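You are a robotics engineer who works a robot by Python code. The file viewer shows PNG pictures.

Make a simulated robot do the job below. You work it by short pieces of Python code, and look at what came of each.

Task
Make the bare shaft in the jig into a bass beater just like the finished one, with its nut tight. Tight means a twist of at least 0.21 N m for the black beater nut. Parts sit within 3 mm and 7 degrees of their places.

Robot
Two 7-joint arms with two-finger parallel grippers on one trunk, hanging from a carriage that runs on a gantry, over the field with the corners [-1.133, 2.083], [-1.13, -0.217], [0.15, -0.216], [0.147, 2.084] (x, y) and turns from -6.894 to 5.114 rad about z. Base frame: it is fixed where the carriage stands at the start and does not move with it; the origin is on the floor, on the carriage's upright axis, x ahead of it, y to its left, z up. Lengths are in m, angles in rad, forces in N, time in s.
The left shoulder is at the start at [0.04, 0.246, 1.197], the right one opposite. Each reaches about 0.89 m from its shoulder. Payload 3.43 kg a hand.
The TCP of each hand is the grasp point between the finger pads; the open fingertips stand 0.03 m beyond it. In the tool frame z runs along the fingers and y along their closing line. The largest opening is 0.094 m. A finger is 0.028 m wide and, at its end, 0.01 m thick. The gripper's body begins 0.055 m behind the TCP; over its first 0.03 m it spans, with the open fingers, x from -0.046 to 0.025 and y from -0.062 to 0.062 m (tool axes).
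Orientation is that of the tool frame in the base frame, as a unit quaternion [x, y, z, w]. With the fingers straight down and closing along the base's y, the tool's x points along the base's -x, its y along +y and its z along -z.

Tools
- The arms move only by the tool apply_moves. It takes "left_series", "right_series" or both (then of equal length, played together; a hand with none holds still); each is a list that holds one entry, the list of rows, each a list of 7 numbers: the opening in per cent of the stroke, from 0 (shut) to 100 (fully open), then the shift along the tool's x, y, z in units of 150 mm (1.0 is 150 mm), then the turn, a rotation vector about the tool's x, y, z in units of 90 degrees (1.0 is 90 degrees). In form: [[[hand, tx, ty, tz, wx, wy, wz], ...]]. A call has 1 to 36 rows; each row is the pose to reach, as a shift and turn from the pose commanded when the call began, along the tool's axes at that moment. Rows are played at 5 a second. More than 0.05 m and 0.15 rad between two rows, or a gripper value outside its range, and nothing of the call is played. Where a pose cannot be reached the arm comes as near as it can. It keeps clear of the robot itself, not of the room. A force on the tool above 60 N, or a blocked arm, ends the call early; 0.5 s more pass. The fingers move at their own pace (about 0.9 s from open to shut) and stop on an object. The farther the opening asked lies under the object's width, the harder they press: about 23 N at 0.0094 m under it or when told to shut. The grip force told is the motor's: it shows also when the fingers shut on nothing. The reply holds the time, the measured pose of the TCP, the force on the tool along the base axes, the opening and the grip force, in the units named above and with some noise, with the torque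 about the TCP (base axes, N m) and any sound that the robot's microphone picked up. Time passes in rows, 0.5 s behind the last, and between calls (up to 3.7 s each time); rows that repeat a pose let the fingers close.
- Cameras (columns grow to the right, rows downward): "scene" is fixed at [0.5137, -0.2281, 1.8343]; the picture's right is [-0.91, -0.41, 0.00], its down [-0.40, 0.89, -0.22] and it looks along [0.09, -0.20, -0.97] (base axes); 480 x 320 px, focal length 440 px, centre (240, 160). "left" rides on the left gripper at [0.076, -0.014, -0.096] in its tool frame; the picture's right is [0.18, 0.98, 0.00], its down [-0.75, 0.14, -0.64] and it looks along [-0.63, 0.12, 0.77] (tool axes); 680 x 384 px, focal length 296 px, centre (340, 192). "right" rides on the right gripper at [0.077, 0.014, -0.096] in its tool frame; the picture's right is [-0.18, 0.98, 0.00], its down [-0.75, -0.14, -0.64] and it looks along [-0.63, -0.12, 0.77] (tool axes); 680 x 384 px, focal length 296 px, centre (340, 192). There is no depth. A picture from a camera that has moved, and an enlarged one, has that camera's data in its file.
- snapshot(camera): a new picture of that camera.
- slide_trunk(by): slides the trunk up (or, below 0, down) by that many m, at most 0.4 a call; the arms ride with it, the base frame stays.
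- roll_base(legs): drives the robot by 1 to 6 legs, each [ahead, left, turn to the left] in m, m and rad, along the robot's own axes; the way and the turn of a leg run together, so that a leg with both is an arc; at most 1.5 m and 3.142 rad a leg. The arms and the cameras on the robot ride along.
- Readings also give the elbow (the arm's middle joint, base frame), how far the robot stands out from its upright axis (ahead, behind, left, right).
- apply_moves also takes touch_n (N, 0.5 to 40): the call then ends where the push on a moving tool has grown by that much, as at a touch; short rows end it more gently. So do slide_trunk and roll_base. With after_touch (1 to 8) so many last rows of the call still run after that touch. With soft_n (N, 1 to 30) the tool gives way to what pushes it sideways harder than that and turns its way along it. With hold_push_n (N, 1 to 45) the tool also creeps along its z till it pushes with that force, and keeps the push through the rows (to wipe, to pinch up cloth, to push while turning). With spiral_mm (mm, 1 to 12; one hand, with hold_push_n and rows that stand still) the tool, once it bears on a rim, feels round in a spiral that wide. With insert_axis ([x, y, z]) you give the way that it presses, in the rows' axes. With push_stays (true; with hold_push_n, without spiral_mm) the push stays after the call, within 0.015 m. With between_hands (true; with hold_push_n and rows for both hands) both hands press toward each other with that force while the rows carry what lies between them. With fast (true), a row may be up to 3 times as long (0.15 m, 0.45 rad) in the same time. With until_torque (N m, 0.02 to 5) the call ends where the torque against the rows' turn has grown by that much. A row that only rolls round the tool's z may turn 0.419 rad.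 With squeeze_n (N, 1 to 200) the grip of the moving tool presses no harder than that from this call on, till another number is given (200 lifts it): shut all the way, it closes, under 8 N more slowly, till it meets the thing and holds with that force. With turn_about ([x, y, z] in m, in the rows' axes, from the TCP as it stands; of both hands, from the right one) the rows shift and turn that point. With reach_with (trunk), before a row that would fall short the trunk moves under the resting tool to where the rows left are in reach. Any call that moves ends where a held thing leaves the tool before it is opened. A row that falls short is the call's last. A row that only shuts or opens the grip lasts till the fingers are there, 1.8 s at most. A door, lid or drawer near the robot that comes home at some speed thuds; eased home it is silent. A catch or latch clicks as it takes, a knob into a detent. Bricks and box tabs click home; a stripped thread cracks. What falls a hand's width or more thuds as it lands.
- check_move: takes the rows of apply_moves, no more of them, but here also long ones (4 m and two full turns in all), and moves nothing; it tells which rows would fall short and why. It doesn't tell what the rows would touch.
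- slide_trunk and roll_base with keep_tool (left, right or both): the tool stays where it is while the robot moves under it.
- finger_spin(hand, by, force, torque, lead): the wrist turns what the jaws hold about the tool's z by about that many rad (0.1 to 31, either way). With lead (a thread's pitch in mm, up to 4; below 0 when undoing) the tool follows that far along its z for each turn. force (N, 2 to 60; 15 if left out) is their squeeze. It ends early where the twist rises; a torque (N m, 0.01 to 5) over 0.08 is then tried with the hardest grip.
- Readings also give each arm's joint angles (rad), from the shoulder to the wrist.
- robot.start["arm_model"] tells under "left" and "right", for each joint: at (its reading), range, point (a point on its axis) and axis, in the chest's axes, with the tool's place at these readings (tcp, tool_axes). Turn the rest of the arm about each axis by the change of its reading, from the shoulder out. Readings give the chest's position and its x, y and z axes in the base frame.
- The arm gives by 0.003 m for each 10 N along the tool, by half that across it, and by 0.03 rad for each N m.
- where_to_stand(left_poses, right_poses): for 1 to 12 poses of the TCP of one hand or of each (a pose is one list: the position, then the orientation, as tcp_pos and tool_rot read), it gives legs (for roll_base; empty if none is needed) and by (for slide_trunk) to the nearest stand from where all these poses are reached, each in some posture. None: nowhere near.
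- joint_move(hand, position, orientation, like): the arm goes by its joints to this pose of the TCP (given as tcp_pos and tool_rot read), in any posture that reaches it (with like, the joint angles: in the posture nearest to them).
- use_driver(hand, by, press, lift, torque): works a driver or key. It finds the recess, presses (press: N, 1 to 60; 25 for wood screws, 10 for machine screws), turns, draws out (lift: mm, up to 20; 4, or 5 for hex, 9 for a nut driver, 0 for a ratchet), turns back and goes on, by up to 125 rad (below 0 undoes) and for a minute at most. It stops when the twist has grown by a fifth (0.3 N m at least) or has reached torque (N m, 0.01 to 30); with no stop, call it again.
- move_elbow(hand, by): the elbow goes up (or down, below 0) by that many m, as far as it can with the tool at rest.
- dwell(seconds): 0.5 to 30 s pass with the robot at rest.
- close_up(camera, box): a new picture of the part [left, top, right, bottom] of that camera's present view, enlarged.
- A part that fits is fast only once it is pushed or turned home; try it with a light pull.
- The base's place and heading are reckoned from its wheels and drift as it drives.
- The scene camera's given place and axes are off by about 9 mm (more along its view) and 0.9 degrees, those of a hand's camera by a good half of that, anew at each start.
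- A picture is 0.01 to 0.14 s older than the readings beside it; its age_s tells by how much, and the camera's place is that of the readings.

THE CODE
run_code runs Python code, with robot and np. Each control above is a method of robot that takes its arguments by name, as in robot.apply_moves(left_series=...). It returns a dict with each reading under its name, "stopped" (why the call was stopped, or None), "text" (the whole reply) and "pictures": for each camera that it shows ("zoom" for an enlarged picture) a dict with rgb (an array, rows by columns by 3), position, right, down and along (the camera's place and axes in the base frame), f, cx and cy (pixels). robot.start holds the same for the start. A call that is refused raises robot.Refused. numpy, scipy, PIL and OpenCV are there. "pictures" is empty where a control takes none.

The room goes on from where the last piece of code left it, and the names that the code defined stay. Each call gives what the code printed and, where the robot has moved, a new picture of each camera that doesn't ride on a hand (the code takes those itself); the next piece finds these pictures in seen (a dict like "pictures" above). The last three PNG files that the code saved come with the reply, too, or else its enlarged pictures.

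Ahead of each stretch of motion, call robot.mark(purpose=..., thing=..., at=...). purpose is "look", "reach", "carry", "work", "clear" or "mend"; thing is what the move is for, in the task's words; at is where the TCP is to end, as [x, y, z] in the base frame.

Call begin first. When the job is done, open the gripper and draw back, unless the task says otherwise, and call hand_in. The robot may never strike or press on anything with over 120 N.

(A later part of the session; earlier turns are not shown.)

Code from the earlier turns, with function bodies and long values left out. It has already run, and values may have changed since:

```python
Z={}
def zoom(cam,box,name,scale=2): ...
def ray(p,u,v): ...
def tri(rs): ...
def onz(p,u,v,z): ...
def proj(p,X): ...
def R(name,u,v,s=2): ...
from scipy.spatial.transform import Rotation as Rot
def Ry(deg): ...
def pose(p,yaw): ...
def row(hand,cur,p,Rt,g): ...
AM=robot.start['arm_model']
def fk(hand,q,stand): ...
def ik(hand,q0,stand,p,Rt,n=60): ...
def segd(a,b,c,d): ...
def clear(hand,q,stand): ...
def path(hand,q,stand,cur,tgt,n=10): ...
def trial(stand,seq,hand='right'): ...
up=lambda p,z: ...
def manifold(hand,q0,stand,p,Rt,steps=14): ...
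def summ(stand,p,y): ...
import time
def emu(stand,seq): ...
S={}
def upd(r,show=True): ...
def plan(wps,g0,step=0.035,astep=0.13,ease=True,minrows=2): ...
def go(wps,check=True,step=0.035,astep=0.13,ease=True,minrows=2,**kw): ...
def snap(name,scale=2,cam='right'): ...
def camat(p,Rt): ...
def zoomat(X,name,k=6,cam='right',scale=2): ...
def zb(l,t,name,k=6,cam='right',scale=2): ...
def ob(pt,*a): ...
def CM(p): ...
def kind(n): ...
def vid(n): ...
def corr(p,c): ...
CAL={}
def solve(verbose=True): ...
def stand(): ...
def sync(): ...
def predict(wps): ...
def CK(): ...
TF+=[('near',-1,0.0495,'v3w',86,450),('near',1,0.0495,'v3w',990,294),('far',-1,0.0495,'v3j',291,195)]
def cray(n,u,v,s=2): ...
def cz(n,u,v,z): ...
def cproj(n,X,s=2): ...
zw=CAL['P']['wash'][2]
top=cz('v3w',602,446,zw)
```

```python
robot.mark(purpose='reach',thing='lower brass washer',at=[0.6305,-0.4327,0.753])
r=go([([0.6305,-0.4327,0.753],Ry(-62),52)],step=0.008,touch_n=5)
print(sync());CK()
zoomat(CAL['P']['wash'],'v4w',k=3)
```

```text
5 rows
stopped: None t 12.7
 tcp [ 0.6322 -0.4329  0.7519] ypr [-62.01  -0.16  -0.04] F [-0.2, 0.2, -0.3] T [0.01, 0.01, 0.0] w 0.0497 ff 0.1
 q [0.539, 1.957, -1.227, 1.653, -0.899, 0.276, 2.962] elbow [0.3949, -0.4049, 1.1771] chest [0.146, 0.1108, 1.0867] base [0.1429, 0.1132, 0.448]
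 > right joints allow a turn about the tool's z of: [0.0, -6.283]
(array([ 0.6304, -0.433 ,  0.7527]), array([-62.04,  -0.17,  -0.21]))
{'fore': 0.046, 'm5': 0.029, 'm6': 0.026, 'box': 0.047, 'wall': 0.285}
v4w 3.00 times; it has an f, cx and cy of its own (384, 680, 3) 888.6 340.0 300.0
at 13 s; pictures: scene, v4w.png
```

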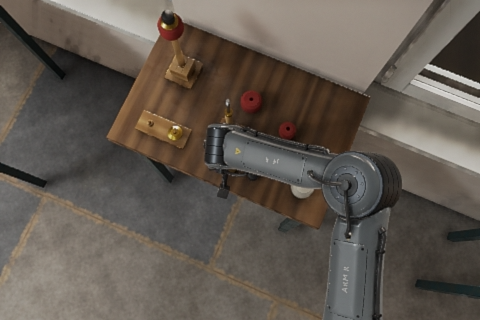

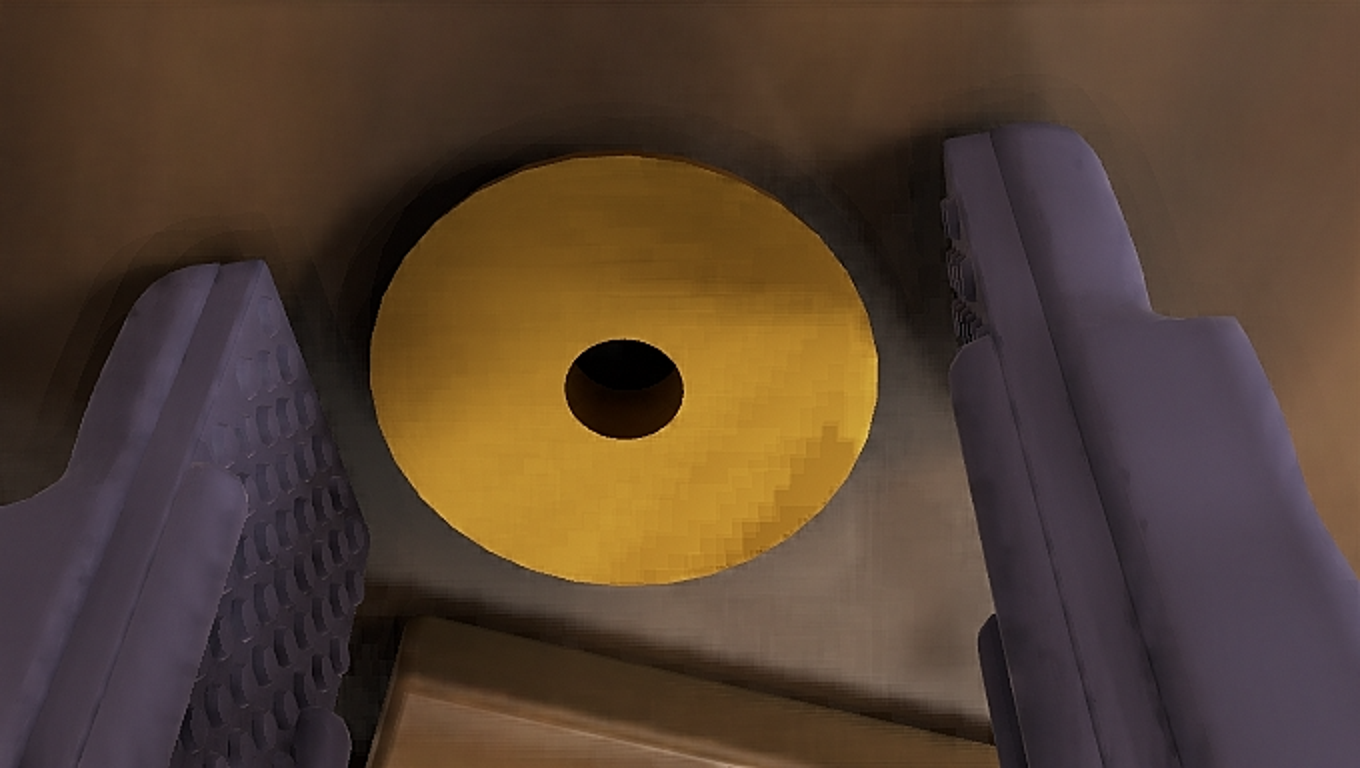

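```python
def intool(X,n): return Z[n]['R'].inv().apply(np.array(X)-Z[n]['tcp'])
X=cz('v4w',624.5,389.5,0.729);print(X,intool(X,'v4w'),np.linalg.norm(cz('v4w',370,368,0.729)-cz('v4w',878,368,0.729)))
def grip(g,n=1,**kw):
    r=robot.apply_moves(right_series=[[[g,0,0,0,0,0,0]]*n],**kw);S['g']=g;return upd(r)
r=grip(0,squeeze_n=18)
print(sync())
zb(227,92,'v5w',k=3)
```

```text
[ 0.6298 -0.4329  0.729 ] [ 0.0004 -0.0004  0.0237] 0.038579275026486115
stopped: None t 13.9
 tcp [ 0.6325 -0.433   0.7522] ypr [-62.01  -0.16  -0.04] F [0.9, 0.8, 0.0] T [0.01, 0.02, -0.01] w 0.0376 ff 17.8
 q [0.539, 1.955, -1.227, 1.649, -0.901, 0.278, 2.96] elbow [0.3908, -0.4041, 1.1762] chest [0.146, 0.1108, 1.0867] base [0.1429, 0.1132, 0.448]
 > right joints allow a turn about the tool's z of: [0.0, -6.283]
(array([ 0.6311, -0.4342,  0.753 ]), array([-61.93,  -0.09,  -0.18]))
v5w 3.00 times; it has an f, cx and cy of its own (384, 680, 3) 888.6 340.0 300.0
at 14 s; pictures: scene, v5w.png
```

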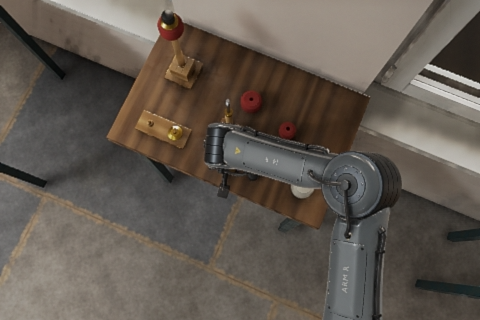

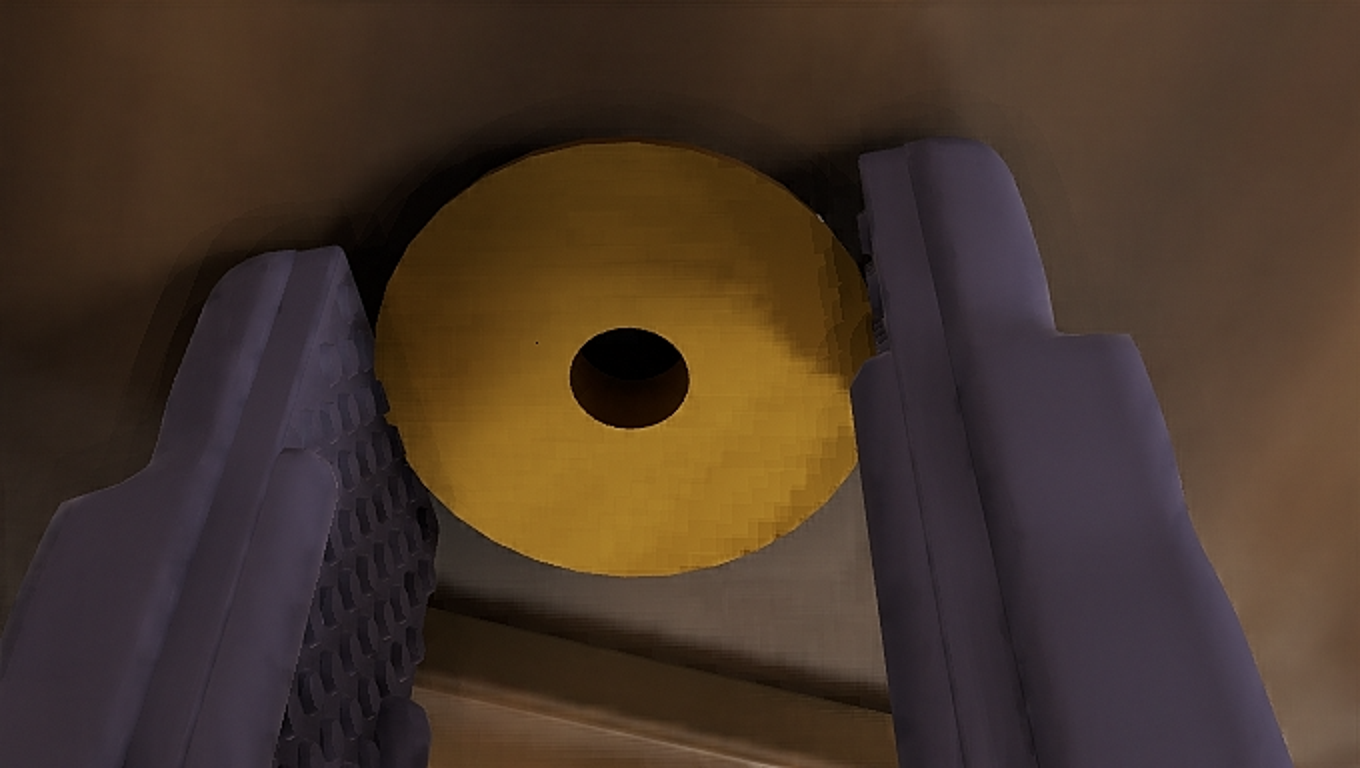

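```python
robot.mark(purpose='carry',thing='lower brass washer',at=[0.659,-0.5045,0.964])
r=go([([0.630,-0.431,0.80],Ry(-62),0),([0.630,-0.431,0.97],Ry(-62),0),([0.640,-0.457,1.042],Ry(-62),0)],step=0.03)
print(sync())
snap('v6');zb(227,92,'v6w',k=3);zoomat([0.659,-0.5045,0.975],'v6r',k=4)
```

```text
11 rows
stopped: stopped in row 8 (right hand): the held thing left the tool; the commanded pose is now the measured one t 15.9
 tcp [ 0.6294 -0.4293  0.9306] ypr [-62.1    0.22   0.14] F [0.1, -0.8, -0.9] T [0.0, 0.01, 0.0] w 0.0221 ff 0.1
 q [0.508, 2.224, -0.894, 1.705, -1.211, 0.52, 2.892] elbow [0.345, -0.3806, 1.2586] chest [0.1459, 0.111, 1.0868] base [0.1429, 0.1132, 0.448]
 > right joints allow a turn about the tool's z of: [0.175, -6.283]
 > heard: thud
 > stopped in row 8 (right hand): the held thing left the tool; the commanded pose is now the measured one
(array([ 0.6295, -0.4298,  0.9312]), array([-62.07,   0.07,  -0.04]))
v6w 3.00 times; it has an f, cx and cy of its own (384, 680, 3) 888.6 340.0 300.0
v6r 4.00 times; it has an f, cx and cy of its own (384, 680, 3) 1184.8 296.0 -384.0
at 16 s; pictures: scene, v6.png, v6w.png, v6r.png
```

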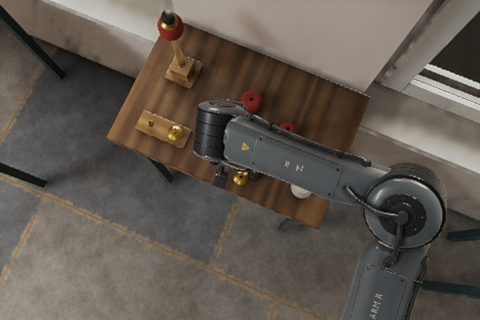

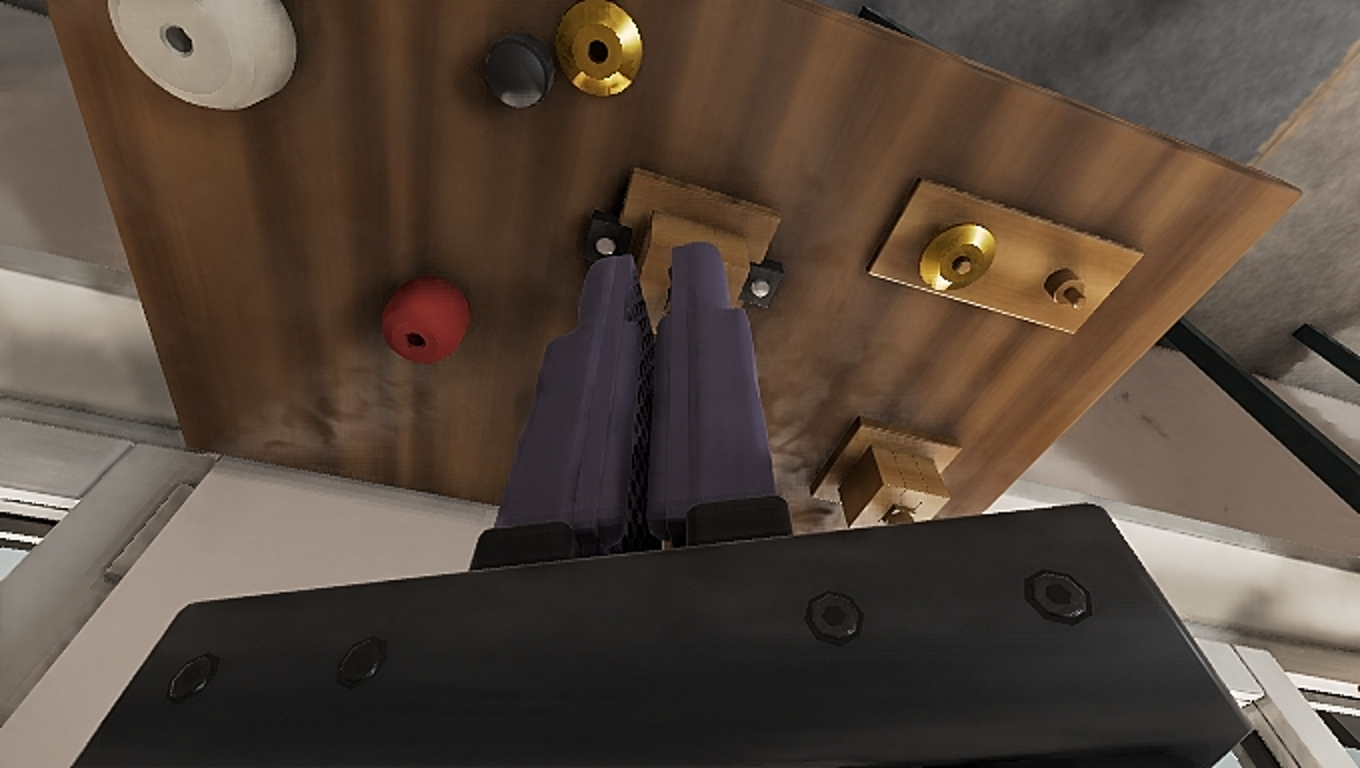

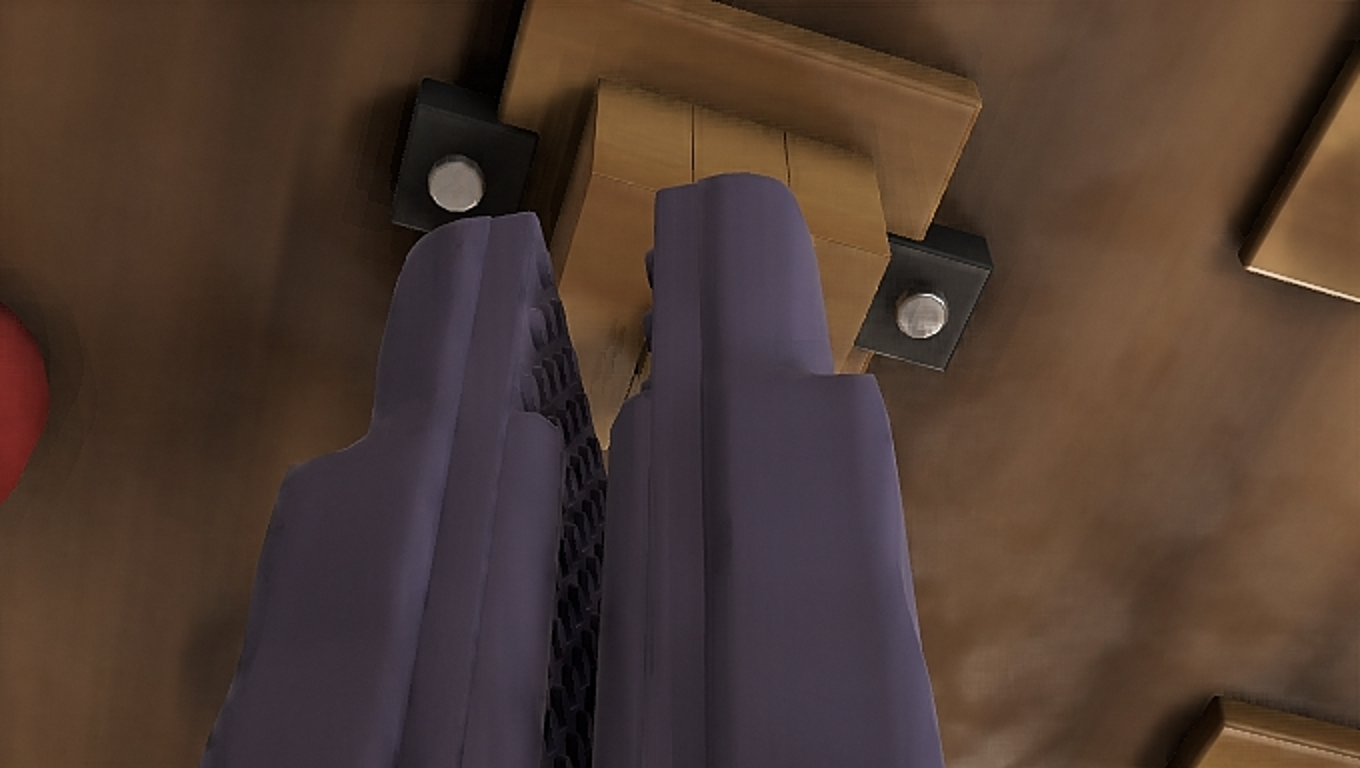

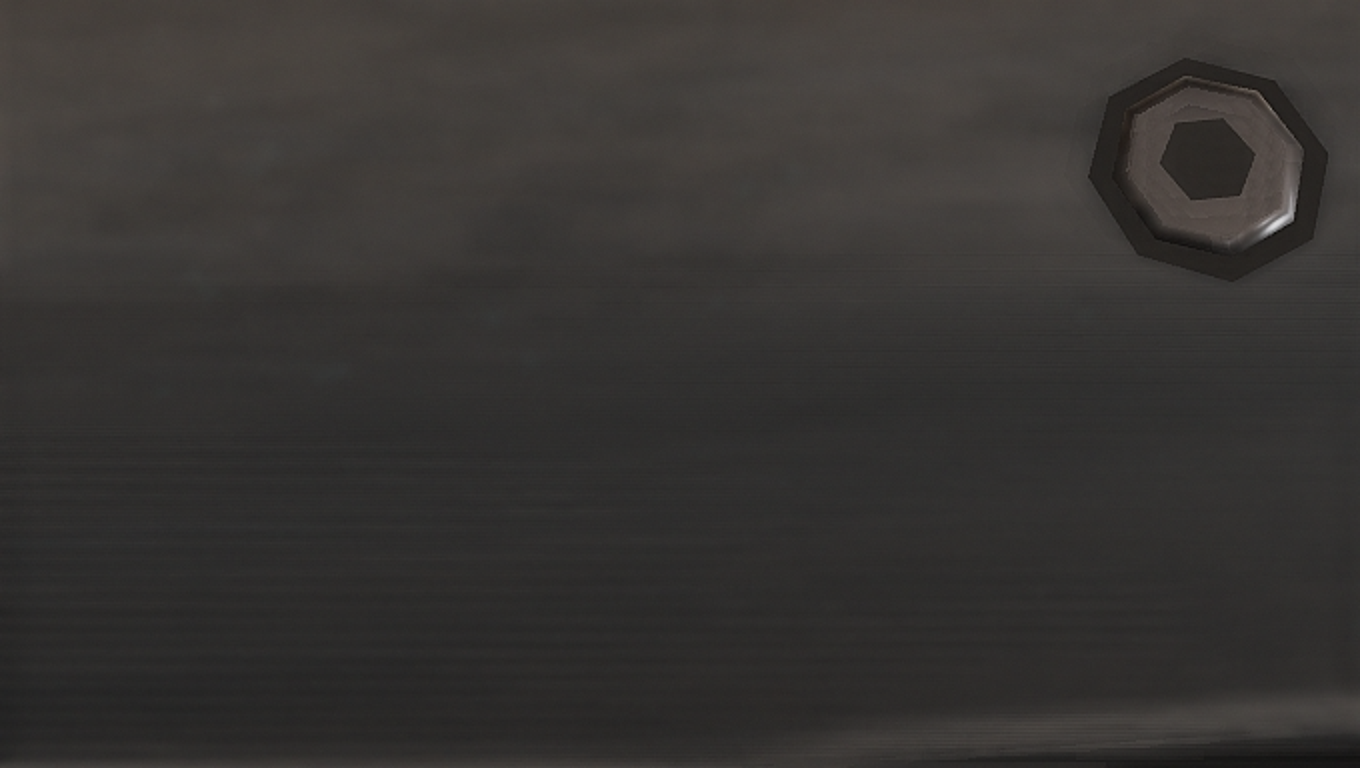

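```python
zb(225,0,'v6a',k=6);zoom('scene',[205,150,285,203],'s_v6')
print(robot.snapshot(camera='right')['text'])
```

```text
v6a 6.00 times; it has an f, cx and cy of its own (384, 680, 3) 1777.2 691.0 1152.0
s_v6 6.00 times; it has an f, cx and cy of its own (320, 480, 3) 2637.6 210.0 61.0
taken
at 16 s; pictures: v6a.png, s_v6.png
```

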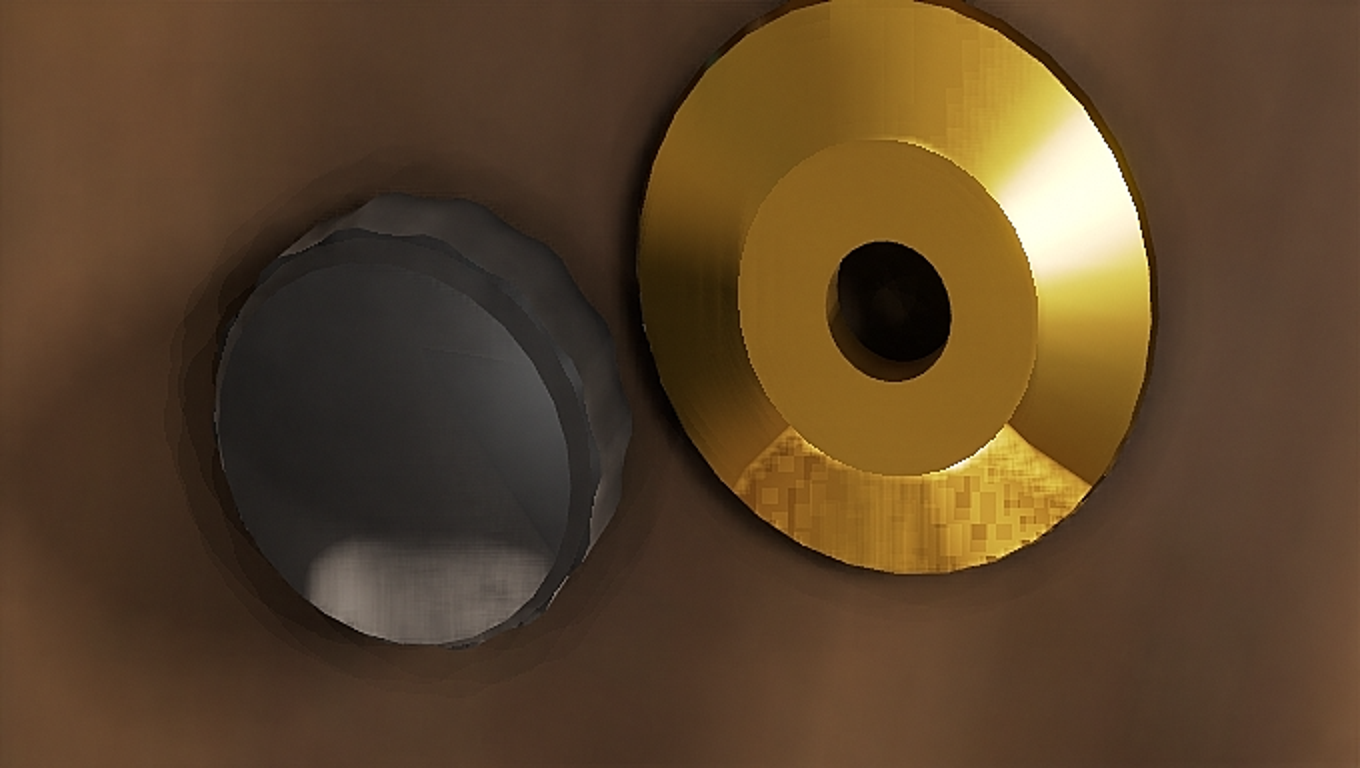

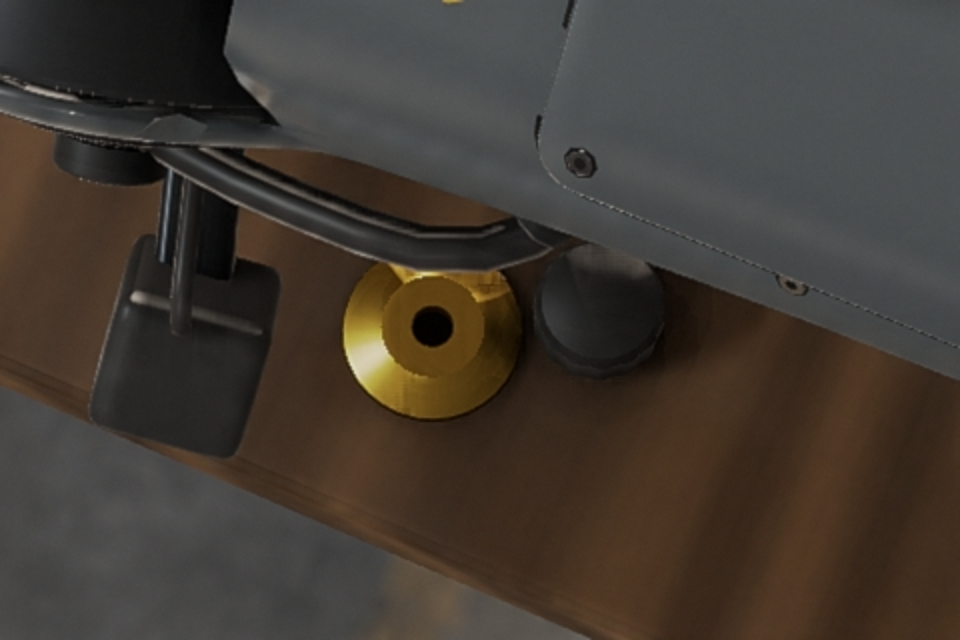

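```python
ob('bolt1',('v6w',456,186));ob('bolt2',('v6w',922,317));ob('bb',('v6w',599,78));ob('s1b',('v6w',693,105));ob('s2b',('v6w',785,131));ob('bt',('v6w',592,172))
ob('wash2',('v6a',889,311),('s_v6',433,326))
ob('nut2',('v6a',394,453),('s_v6',600,298))
solve()
print('wash2',cz('v6a',889,311,0.729),'nut',cz('v6a',394,453,0.7403))
print('table edge',cz('v6',1301,190,0.722),cz('v6',840,18,0.722),cz('v2',520,0,0.722),cz('v2',1000,150,0.722))
print('flat dia',np.linalg.norm(cz('v6a',738,290,0.729)-cz('v6a',1039,325,0.729)))
```

```text
cost 18.55509898515388 right mount [ 0.0042 -0.0007  0.0061  0.0028 -0.0021  0.0007] sd [0.0003 0.0008 0.0013 0.0021 0.0023 0.0013]
scene [ 0.002  -0.0036  0.0007 -0.0063  0.002   0.013 ] drift [ 0.0003  0.0003 -0.0008]
tool [ 0.0133 -0.0137  0.0293  0.0008  0.0241  0.0217 -0.0651  0.0242  0.0396
 -0.0652]
bb [ 0.635  -0.48    0.7318] [0.0005 0.0009 0.0015]
bolt1 [ 0.616  -0.505   0.7358] [0.0005 0.0009 0.0014]
bolt2 [ 0.7037 -0.5051  0.7358] [0.0007 0.0011 0.0016]
bt [ 0.6351 -0.4803  0.767 ] [0.0005 0.0009 0.0014]
collar [ 0.6586 -0.5045  0.9323] [0.0014 0.0009 0.0018]
nut [ 0.5658 -0.4348  0.74  ] [0.0004 0.0007 0.0015]
nut2 [ 0.5612 -0.4356  0.7409] [0.0007 0.0011 0.0035]
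peg1 [ 0.7936 -0.455   0.7509] [0.0009 0.001  0.0015]
peg2 [ 0.8658 -0.455   0.7506] [0.0012 0.0012 0.0016]
red [ 0.6463 -0.6098  0.763 ] [0.0011 0.0017 0.0033]
s1b [ 0.6514 -0.4798  0.7321] [0.0005 0.001  0.0015]
s1t [ 0.6515 -0.4807  0.7667] [0.0005 0.001  0.0015]
s2b [ 0.668  -0.4794  0.7325] [0.0005 0.001  0.0015]
s2t [ 0.6683 -0.4806  0.7667] [0.0006 0.0012 0.0016]
tr1 [ 0.7605 -0.4826  0.7262] [0.0008 0.0011 0.0016]
tr2 [ 0.8989 -0.4821  0.7264] [0.0014 0.0014 0.0017]
wash [ 0.6307 -0.4329  0.7287] [0.0005 0.0008 0.0016]
wash2 [ 0.5923 -0.419   0.7271] [0.0005 0.0013 0.0056]
white [ 0.4398 -0.4555  0.763 ] [0.0011 0.001  0.0018]
big residuals []
wash2 [ 0.5927 -0.4186  0.729 ] nut [ 0.5614 -0.4357  0.7403]
table edge [ 0.9533 -0.374   0.722 ] [ 0.6902 -0.3759  0.722 ] [ 0.5634 -0.3743  0.722 ] [ 0.7433 -0.3688  0.722 ]
flat dia 0.021943163710766208
at 16 s; pictures: none, as the robot has not moved
```

```python
def Rtilt(phi,alpha):
    """fingers point to azimuth phi, alpha from straight down, camera on top"""
    a=np.radians(phi);ax=np.array([np.sin(a),-np.cos(a),0])
    return Rot.from_rotvec(ax*np.radians(alpha))*Ry(phi+180)
def Rflip(phi,alpha):
    a=np.radians(phi);u=np.array([np.cos(a),np.sin(a),0])
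    return Rot.from_rotvec(u*np.pi)*Rtilt(phi,alpha)
print(Rtilt(-60,70).as_matrix().round(2),Rflip(-60,70).as_matrix().round(2))
PEG2=np.array([0.8658,-0.455,0.7395]);RODT=np.array([0.6595,-0.5047,0.9925])
OFF=np.array([-0.007,0,0.018])
def chk(wps):
    rows=[row('right',(S['p'],S['R']),p,Rt,50) for p,Rt in wps]
    try: return robot.check_move(right_series=[rows])['text'][:230]
    except robot.Refused as e: return 'REF '+str(e)
base=[([0.5925,-0.4188,0.83],Ry(28)),([0.5925,-0.4188,0.7515],Ry(28)),([0.62,-0.4188,0.79],Ry(40))]
for phi in (-40,-60,-80,-100):
    w=base+[([0.75,-0.43,0.795],Ry(80)),([0.866,-0.455,0.795],Ry(phi+180)),([0.866,-0.455,0.768],Ry(phi+180))]
    for al in (35,70):
        Rt=Rtilt(phi,al);w.append((PEG2-Rt.apply(OFF),Rt))
    w.append((PEG2-Rt.apply(OFF)+[0,0,0.05],Rt))
    print(phi,chk(w))
```

```text
[[ 0.17 -0.87  0.47]
 [-0.3  -0.5  -0.81]
 [ 0.94 -0.   -0.34]] [[ 0.17  0.87  0.47]
 [-0.3   0.5  -0.81]
 [-0.94  0.    0.34]]
-40 right hand would fall short: row 5, 6, 7, 8, 9 (row 5: joint 1, 7 at its end (1 is at the shoulder); short by 0.057 m and 2.409 rad; another posture of the arm reaches the last pose; with reach_with the robot looks for a place fro
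-60 right hand would fall short: row 5, 6, 7, 8, 9 (row 5: joint 1, 7 at its end (1 is at the shoulder); short by 0.059 m and 2.74 rad; another posture of the arm reaches the last pose; with reach_with the robot looks for a place from
-80 right hand would fall short: row 5, 6, 7, 8, 9 (row 5: joint 1 at its end (1 is at the shoulder); short by 0.014 m and 0.035 rad; another posture of the arm reaches the last pose; with reach_with the robot looks for a place from w
-100 right hand would fall short: row 5, 6, 7, 8, 9 (row 5: joint 1 at its end (1 is at the shoulder); short by 0.016 m and 0.0 rad; another posture of the arm reaches the last pose; with reach_with the robot looks for a place from whi
at 16 s; pictures: scene
```

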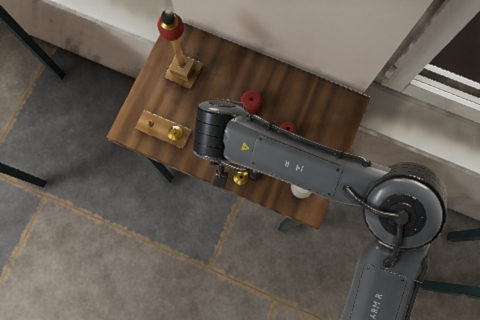

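```python
rng=np.random.default_rng(0)
def sols(hand,st,p,Rt,n=14):
    rg=np.array(AM[hand]['range']);out=[]
    for i in range(n):
        q,e=ik(hand,rng.uniform(rg[:,0],rg[:,1]),st,p,Rt,n=70)
        if e<1e-3: out.append(q)
    return out
def margin(hand,q):
    rg=np.array(AM[hand]['range']);return min((q-rg[:,0]).min(),(rg[:,1]-q).min())
t0=time.time()
for zt in (0.9,1.05):
    st=(0.146,0.111,0.448,zt)
    for phi in (-30,-60,-90):
        Rt=Rtilt(phi,70);ss=sols('right',st,PEG2-Rt.apply(OFF),Rt,10)
        ss.sort(key=lambda q:-margin('right',q))
        print(zt,'peg',phi,len(ss),[q.round(1) for q in ss[:3]])
    for phi in (0,-30,-60,-90):
        Rt=Rflip(phi,70);ss=sols('right',st,RODT-Rt.apply(OFF),Rt,10)
        ss.sort(key=lambda q:-margin('right',q))
        print(zt,'rod',phi,len(ss),[q.round(1) for q in ss[:3]])
print(time.time()-t0)
```

```text
0.9 peg -30 3 [array([-0.5,  1. ,  0.9,  1.7, -0.4, -0.9, -1.9]), array([ 2.3,  2. , -2.1,  1.7, -0.4, -0.8, -1.6]), array([ 0.2,  0.5,  1. ,  1.8, -0.2, -1. , -2.9])]
0.9 peg -60 3 [array([-0.5,  1.9,  0.1,  1.5, -1.2, -0.9,  0.1]), array([ 1. ,  1.5, -1. ,  1.5, -1.2, -1.2, -0.4]), array([ 0.4,  0.6,  0.4,  1.5,  1.2, -1. ,  2.8])]
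0.9 peg -90 1 [array([1.3, 0.2, 1.3, 1.1, 0.8, 0.5, 2.2])]
0.9 rod 0 1 [array([ 0.9,  2.5, -1.8,  1.9,  1.1,  0. ,  1.9])]
0.9 rod -30 0 []
0.9 rod -60 4 [array([ 0.5,  0.3,  1.1,  2.2,  0.3, -0.6, -0.6]), array([ 0.6,  0.3,  1.1,  2.2,  0.3, -0.6, -0.7]), array([-0.9,  0.9,  1.1,  2.2,  1.3, -0.9,  0. ])]
0.9 rod -90 3 [array([ 0.6,  0.3,  0.8,  2. ,  0.9, -0. , -1. ]), array([ 0.5,  0.5,  0.7,  1.9,  1.1, -0.1, -0.9]), array([ 0.3,  0.7,  0.5,  1.9,  1.4, -0.3, -0.8])]
1.05 peg -30 6 [array([ 0.4,  1.7, -1.2,  1.6,  0.2, -0.8, -1. ]), array([ 1. ,  1.7, -1.7,  1.6,  0.2, -0.8, -1.1]), array([-0.1,  1.7, -0.9,  1.6,  0.2, -0.8, -0.9])]
1.05 peg -60 6 [array([ 0.4,  1.4, -0.8,  1.4, -0.6, -1.2, -0.6]), array([ 0.1,  1.4, -0.5,  1.4, -0.5, -1.3, -0.8]), array([-0.1,  1.3, -0.2,  1.4, -0.3, -1.3, -1. ])]
1.05 peg -90 3 [array([ 0.7,  0.9, -0.7,  0.7,  1.1, -1.5, -2.3]), array([ 0.7,  0.8, -0.6,  0.6,  1.2, -1.4, -2.5]), array([ 1.5,  0.3,  2.3,  0.9, -0.5,  0.7,  1.4])]
1.05 rod 0 2 [array([-0.5,  0.4,  1.5,  1.8, -0.6,  0.3,  0.9]), array([-1. ,  0.4,  1.3,  1.9,  0. ,  0.4,  1.2])]
1.05 rod -30 2 [array([ 0.4,  0.2,  1.8,  2.1, -0.9, -0.3,  0.2]), array([ 0.2,  0.2,  1.7,  2.1, -0.8, -0.3,  0.3])]
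1.05 rod -60 3 [array([ 0.1,  0.1,  1.1,  2.1,  0.3, -0.3, -0.3]), array([ 0.5, -0. ,  1.4,  2.1, -0.1, -0.3, -0.5]), array([-0.8,  0.8,  0.7,  2.1,  1.4, -0.6,  0.2])]
1.05 rod -90 1 [array([ 0.8, -0.1,  1.3,  1.9,  0.2,  0.3, -1. ])]
6.671464204788208
at 16 s; pictures: none, as the robot has not moved
```

```python
def unwrap_rv(rv,prev):
    a=np.linalg.norm(rv)
    if a<1e-6: return rv
    c=[rv/a*(a+2*np.pi*k) for k in (-1,0,1)]
    return min(c,key=lambda v:np.linalg.norm(v-prev))
def chk(wps,st=None):
    rows=[];prev=np.zeros(3);s0=stand();st=st or s0
    B=Rot.from_euler('z',s0[2]-st[2])
    for p,Rt in wps:
        p=B.apply(np.array(p)-[st[0],st[1],st[3]])+[s0[0],s0[1],s0[3]];Rt=B*Rt
        prev=unwrap_rv((S['R'].inv()*Rt).as_rotvec(),prev)
        rows.append([50.]+[float(a) for a in S['R'].inv().apply(p-S['p'])/0.15]+[float(a) for a in prev/(np.pi/2)])
    try: return robot.check_move(right_series=[rows])['text'].replace('right hand would fall short: ','').replace('(1 is at the shoulder)','')[:130]
    except robot.Refused as e: return 'REF '+str(e)
def Rroll(phi,alpha,roll):
    """alpha from straight down (over 90: up), roll about the tool z in degrees"""
    return Rtilt(phi,alpha)*Rot.from_euler('z',roll,degrees=True)
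def seqflip(phi1,phi2,sg,al=70):
    w=[([0.5925,-0.4188,0.7515],Ry(28)),([0.75,-0.43,0.795],Ry(80)),([0.866,-0.455,0.768],Ry(phi1+180))]
    for a in (35,al):
        Rt=Rtilt(phi1,a);w.append((PEG2-Rt.apply(OFF),Rt))
    C0=PEG2+[0,0,0.05];w.append((C0-Rt.apply(OFF),Rt))
    C1=np.array([0.70,-0.42,1.02])
    for s in np.linspace(0,1,7)[1:]:
        Rt=Rroll(phi1+(phi2-phi1)*s,al+(180-2*al)*s,sg*180*s)
        C=C0+(C1-C0)*s+np.array([0,0.05,0])*np.sin(np.pi*s)
        w.append((C-Rt.apply(OFF),Rt))
    w.append((RODT+[0,0,0.02]-Rt.apply(OFF),Rt));w.append((RODT+[0,0,-0.055]-Rt.apply(OFF),Rt))
    return w
for zt in (0.93,1.02):
  for phi1,phi2 in [(-40,-20),(-40,-60),(-60,-60)]:
    for sg in (1,-1):
        print(zt,phi1,phi2,sg,chk(seqflip(phi1,phi2,sg),(0.146,0.111,0.448,zt)))
```

```text
0.93 -40 -20 1 every row is in reach
0.93 -40 -20 -1 row 10, 11, 12, 13, 14 (row 10: joint 2, 7 at its end ; short by 0.008 m and 0.175 rad; another posture of the arm reaches the las
0.93 -40 -60 1 row 10, 11, 12, 13, 14 (row 10: joint 2, 5 at its end ; short by 0.021 m and 0.297 rad; another posture of the arm reaches the las
0.93 -40 -60 -1 row 10, 11, 12, 13, 14 (row 10: joint 2, 5 at its end ; short by 0.035 m and 1.065 rad; another posture of the arm reaches the las
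0.93 -60 -60 1 row 9, 10, 11, 12, 13, 14 (row 9: joint 2, 5 at its end ; short by 0.01 m and 0.105 rad; another posture of the arm reaches the la
0.93 -60 -60 -1 row 9, 10, 11, 12, 13, 14 (row 9: joint 2, 5 at its end ; short by 0.023 m and 0.471 rad; another posture of the arm reaches the l
1.02 -40 -20 1 row 10, 11, 12, 13, 14 (row 10: joint 2, 5 at its end ; short by 0.014 m and 0.192 rad; another posture of the arm reaches the las
1.02 -40 -20 -1 every row is in reach
1.02 -40 -60 1 every row is in reach
1.02 -40 -60 -1 row 10, 11, 12, 13, 14 (row 10: joint 2, 5 at its end ; short by 0.042 m and 1.326 rad; another posture of the arm reaches the las
1.02 -60 -60 1 row 9, 10, 11, 12, 13, 14 (row 9: joint 2, 5 at its end ; short by 0.013 m and 0.157 rad; another posture of the arm reaches the l
1.02 -60 -60 -1 row 9, 10, 11, 12, 13, 14 (row 9: joint 2, 5 at its end ; short by 0.024 m and 0.471 rad; another posture of the arm reaches the l
at 16 s; pictures: scene
```

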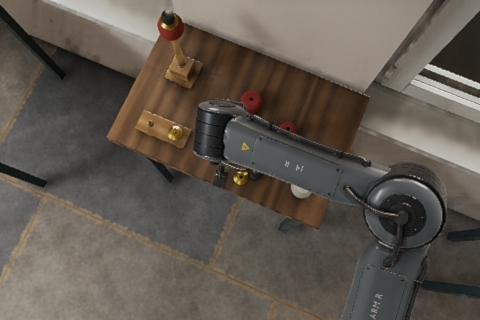

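```python
robot.mark(purpose='mend',thing='fallen lower brass washer',at=[0.5925,-0.4188,0.7515])
r=upd(robot.slide_trunk(by=-0.065));sync()
S['g']=8
wp=[([0.600,-0.415,0.825],Ry(-5),50),([0.5925,-0.4188,0.778],Ry(28),53)]
predict(wp)
```

```text
stopped: None t 17.7
 tcp [ 0.6299 -0.4294  0.8676] ypr [-62.1    0.22   0.14] F [-0.3, 1.0, -0.4] T [-0.04, 0.01, 0.01] w 0.0 ff 0.1
 q [0.518, 2.22, -0.892, 1.702, -1.225, 0.515, 2.889] elbow [0.3441, -0.3833, 1.1941] chest [0.1461, 0.1109, 1.0217] base [0.1429, 0.1132, 0.448]
[0.6, -0.415, 0.825] e 0.000 [ 0.49  2.3  -1.04  1.88 -0.98  0.47  2.03] {'fore': 0.116, 'm5': 0.108, 'm6': 0.057, 'box': 0.075, 'wall': 0.316} [ 0.33 -0.37  1.21]
[0.5925, -0.4188, 0.778] e 0.000 [ 0.42  2.26 -1.14  1.9  -0.81  0.41  1.49] {'fore': 0.093, 'm5': 0.079, 'm6': 0.055, 'box': 0.076, 'wall': 0.31} [ 0.35 -0.37  1.2 ]
every row is in reach
at 18 s; pictures: scene
```

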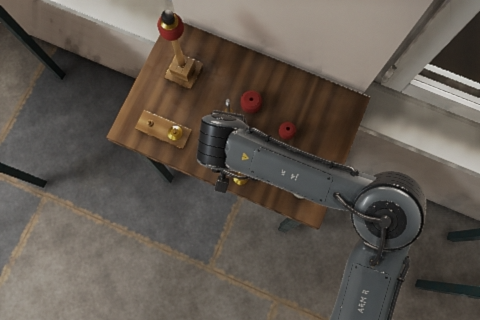

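```python
S['g']=0
r=go([([0.612,-0.413,0.85],Ry(-40),25),([0.598,-0.414,0.82],Ry(0),50),([0.5925,-0.4188,0.778],Ry(28),53)],step=0.025)
print(sync());CK()
snap('v7');zoomat([0.5925,-0.4188,0.727],'v7w',k=4)
```

```text
14 rows
stopped: None t 21.4
 tcp [ 0.5933 -0.4176  0.7775] ypr [27.91  0.17  0.28] F [0.1, 0.6, -0.6] T [-0.01, 0.02, 0.01] w 0.0495 ff 0.1
 q [0.428, 2.251, -1.134, 1.89, -0.831, 0.414, 1.489] elbow [0.3499, -0.3779, 1.2061] chest [0.1463, 0.1106, 1.0223] base [0.1429, 0.1132, 0.448]
 > right joints allow a turn about the tool's z of: [1.571, -4.887]
(array([ 0.5932, -0.4175,  0.7773]), array([28.08,  0.19,  0.23]))
{'fore': 0.091, 'm5': 0.077, 'm6': 0.054, 'box': 0.075, 'wall': 0.31}
v7w 4.00 times; it has an f, cx and cy of its own (384, 680, 3) 1184.8 348.0 448.0
at 21 s; pictures: scene, v7.png, v7w.png
```

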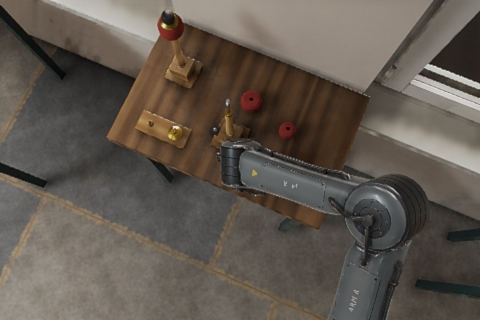

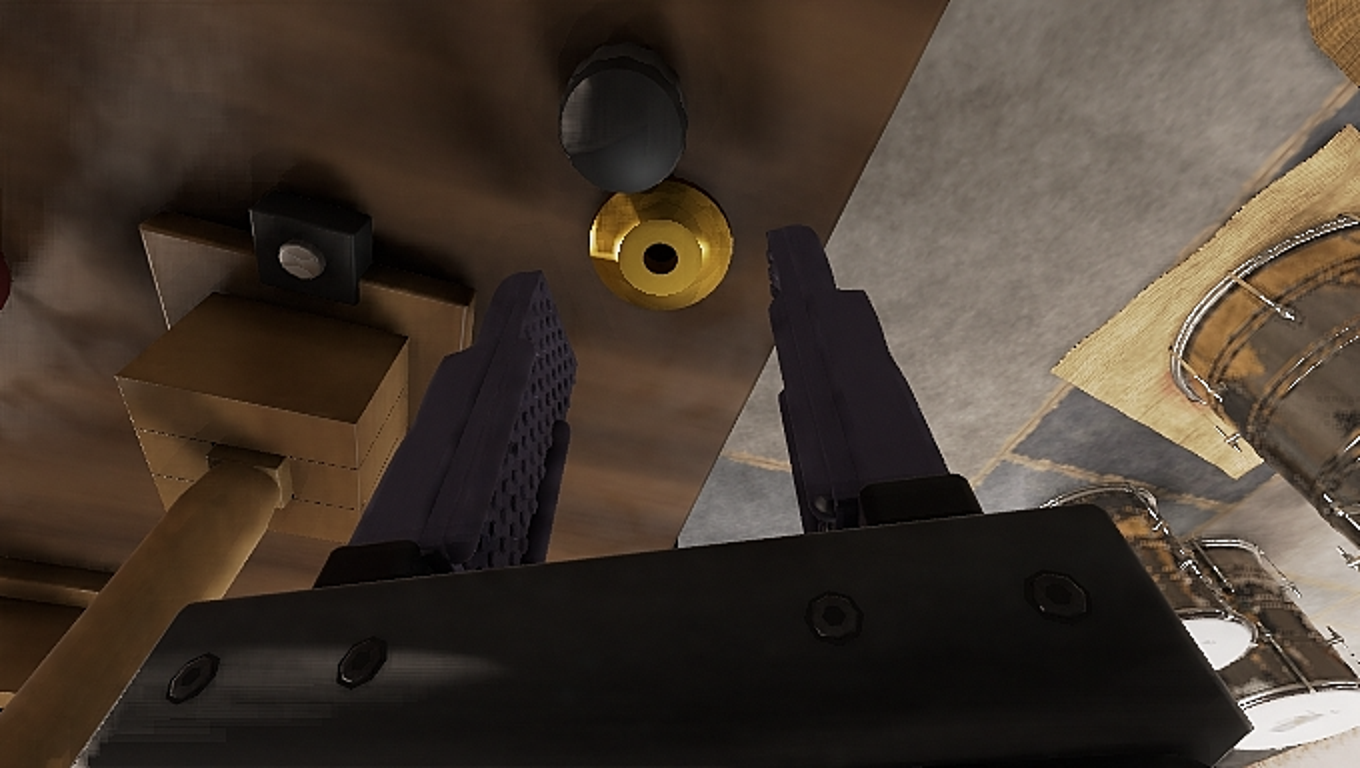

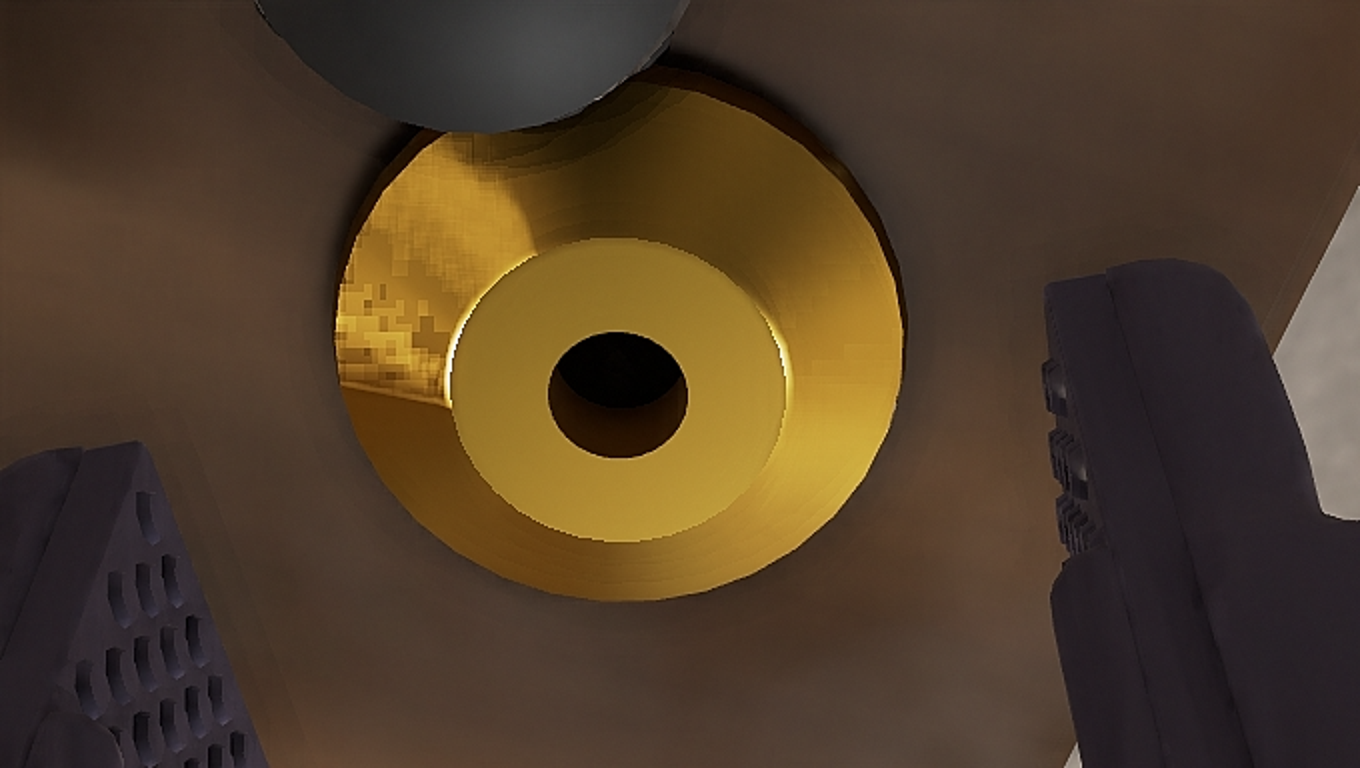

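```python
zb(50,95,'v7j',k=2.4);zb(255,15,'v7n',k=4)
```

```text
v7j 2.40 times; it has an f, cx and cy of its own (384, 680, 3) 710.9 696.4 232.8
v7n 4.00 times; it has an f, cx and cy of its own (384, 680, 3) 1184.8 340.0 708.0
at 21 s; pictures: v7j.png, v7n.png
```

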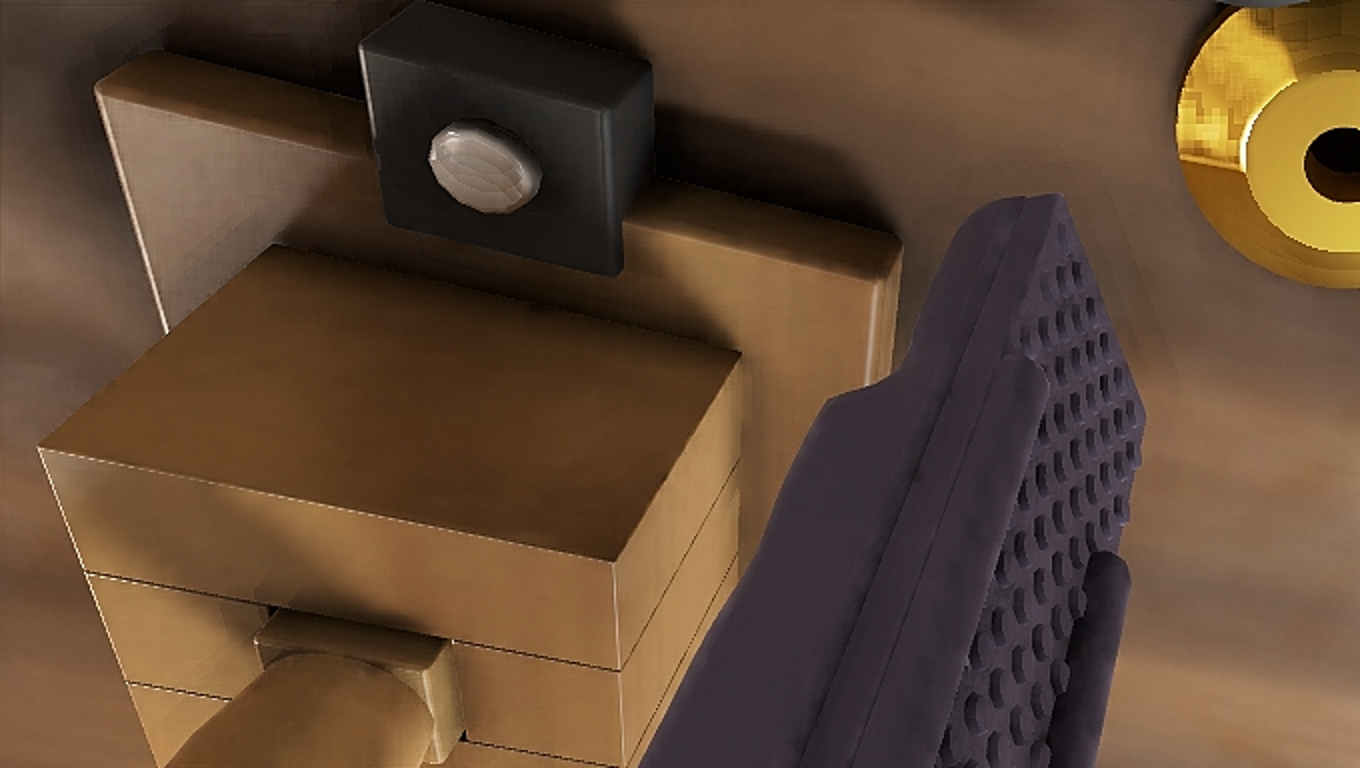

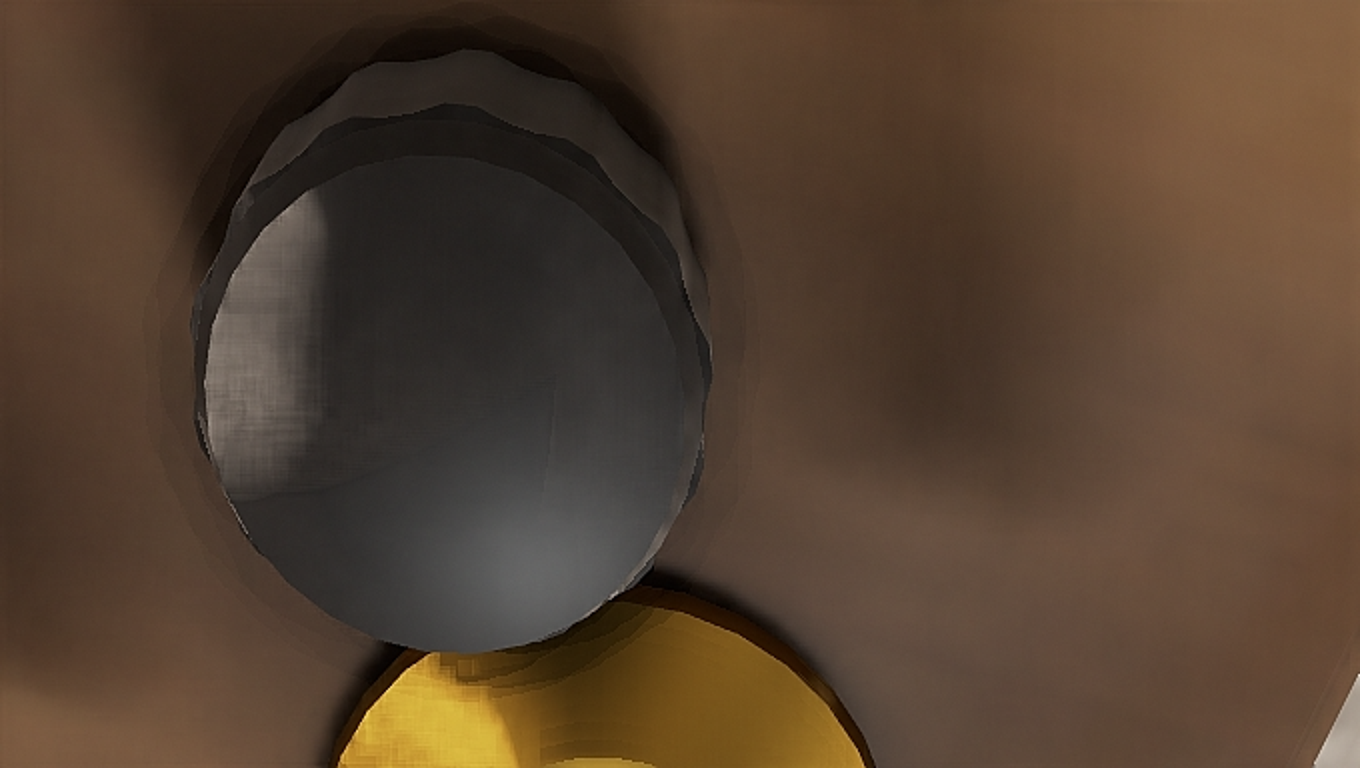

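```python
ob('bolt1',('v7j',481,172));ob('bb',('v7j',742,351));ob('bt',('v7j',616,562));ob('s1t',('v7j',622,670));ob('s1b',('v7j',740,458));ob('s2b',('v7j',739,549))
ob('wash2',('v7w',618,396));ob('nut2',('v7n',447,410))
solve()
print(cz('v7w',618,396,CAL['P']['wash'][2]))
```

```text
cost 21.26880574769721 right mount [ 0.0042 -0.0008  0.0059  0.0016 -0.0022  0.0009] sd [0.0003 0.0007 0.001  0.0019 0.0019 0.0012]
scene [ 0.002  -0.0034 -0.0001 -0.0059  0.0017  0.0131] drift [-0.0001  0.0003 -0.0007]
tool [ 0.0134 -0.0138  0.0293  0.0008  0.0242  0.0218 -0.0652  0.0242  0.0397
 -0.0653]
bb [ 0.6351 -0.4802  0.7317] [0.0004 0.0004 0.0012]
bolt1 [ 0.6161 -0.5052  0.7358] [0.0004 0.0004 0.0012]
bolt2 [ 0.7039 -0.5053  0.7359] [0.0006 0.0008 0.0014]
bt [ 0.6351 -0.4801  0.7673] [0.0004 0.0004 0.0012]
collar [ 0.6587 -0.5047  0.9324] [0.0014 0.0007 0.0017]
nut [ 0.5659 -0.4349  0.7399] [0.0004 0.0004 0.0013]
nut2 [ 0.5611 -0.4361  0.7398] [0.0003 0.0003 0.0013]
peg1 [ 0.7938 -0.4551  0.751 ] [0.0007 0.0007 0.0013]
peg2 [ 0.8661 -0.4551  0.7507] [0.0011 0.0008 0.0014]
red [ 0.6464 -0.6101  0.7629] [0.001  0.0014 0.0033]
s1b [ 0.6516 -0.48    0.732 ] [0.0004 0.0004 0.0012]
s1t [ 0.6514 -0.4801  0.7673] [0.0004 0.0004 0.0012]
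s2b [ 0.6683 -0.48    0.732 ] [0.0004 0.0005 0.0012]
s2t [ 0.6684 -0.4806  0.7668] [0.0006 0.0009 0.0014]
tr1 [ 0.7607 -0.4828  0.7263] [0.0007 0.0007 0.0014]
tr2 [ 0.8993 -0.4823  0.7266] [0.0013 0.001  0.0015]
wash [ 0.6308 -0.433   0.7286] [0.0004 0.0004 0.0013]
wash2 [ 0.5925 -0.4189  0.7286] [0.0003 0.0003 0.0013]
white [ 0.4397 -0.4555  0.7629] [0.001  0.0008 0.0016]
big residuals []
[ 0.5924 -0.4189  0.7286]
at 21 s; pictures: none, as the robot has not moved
```

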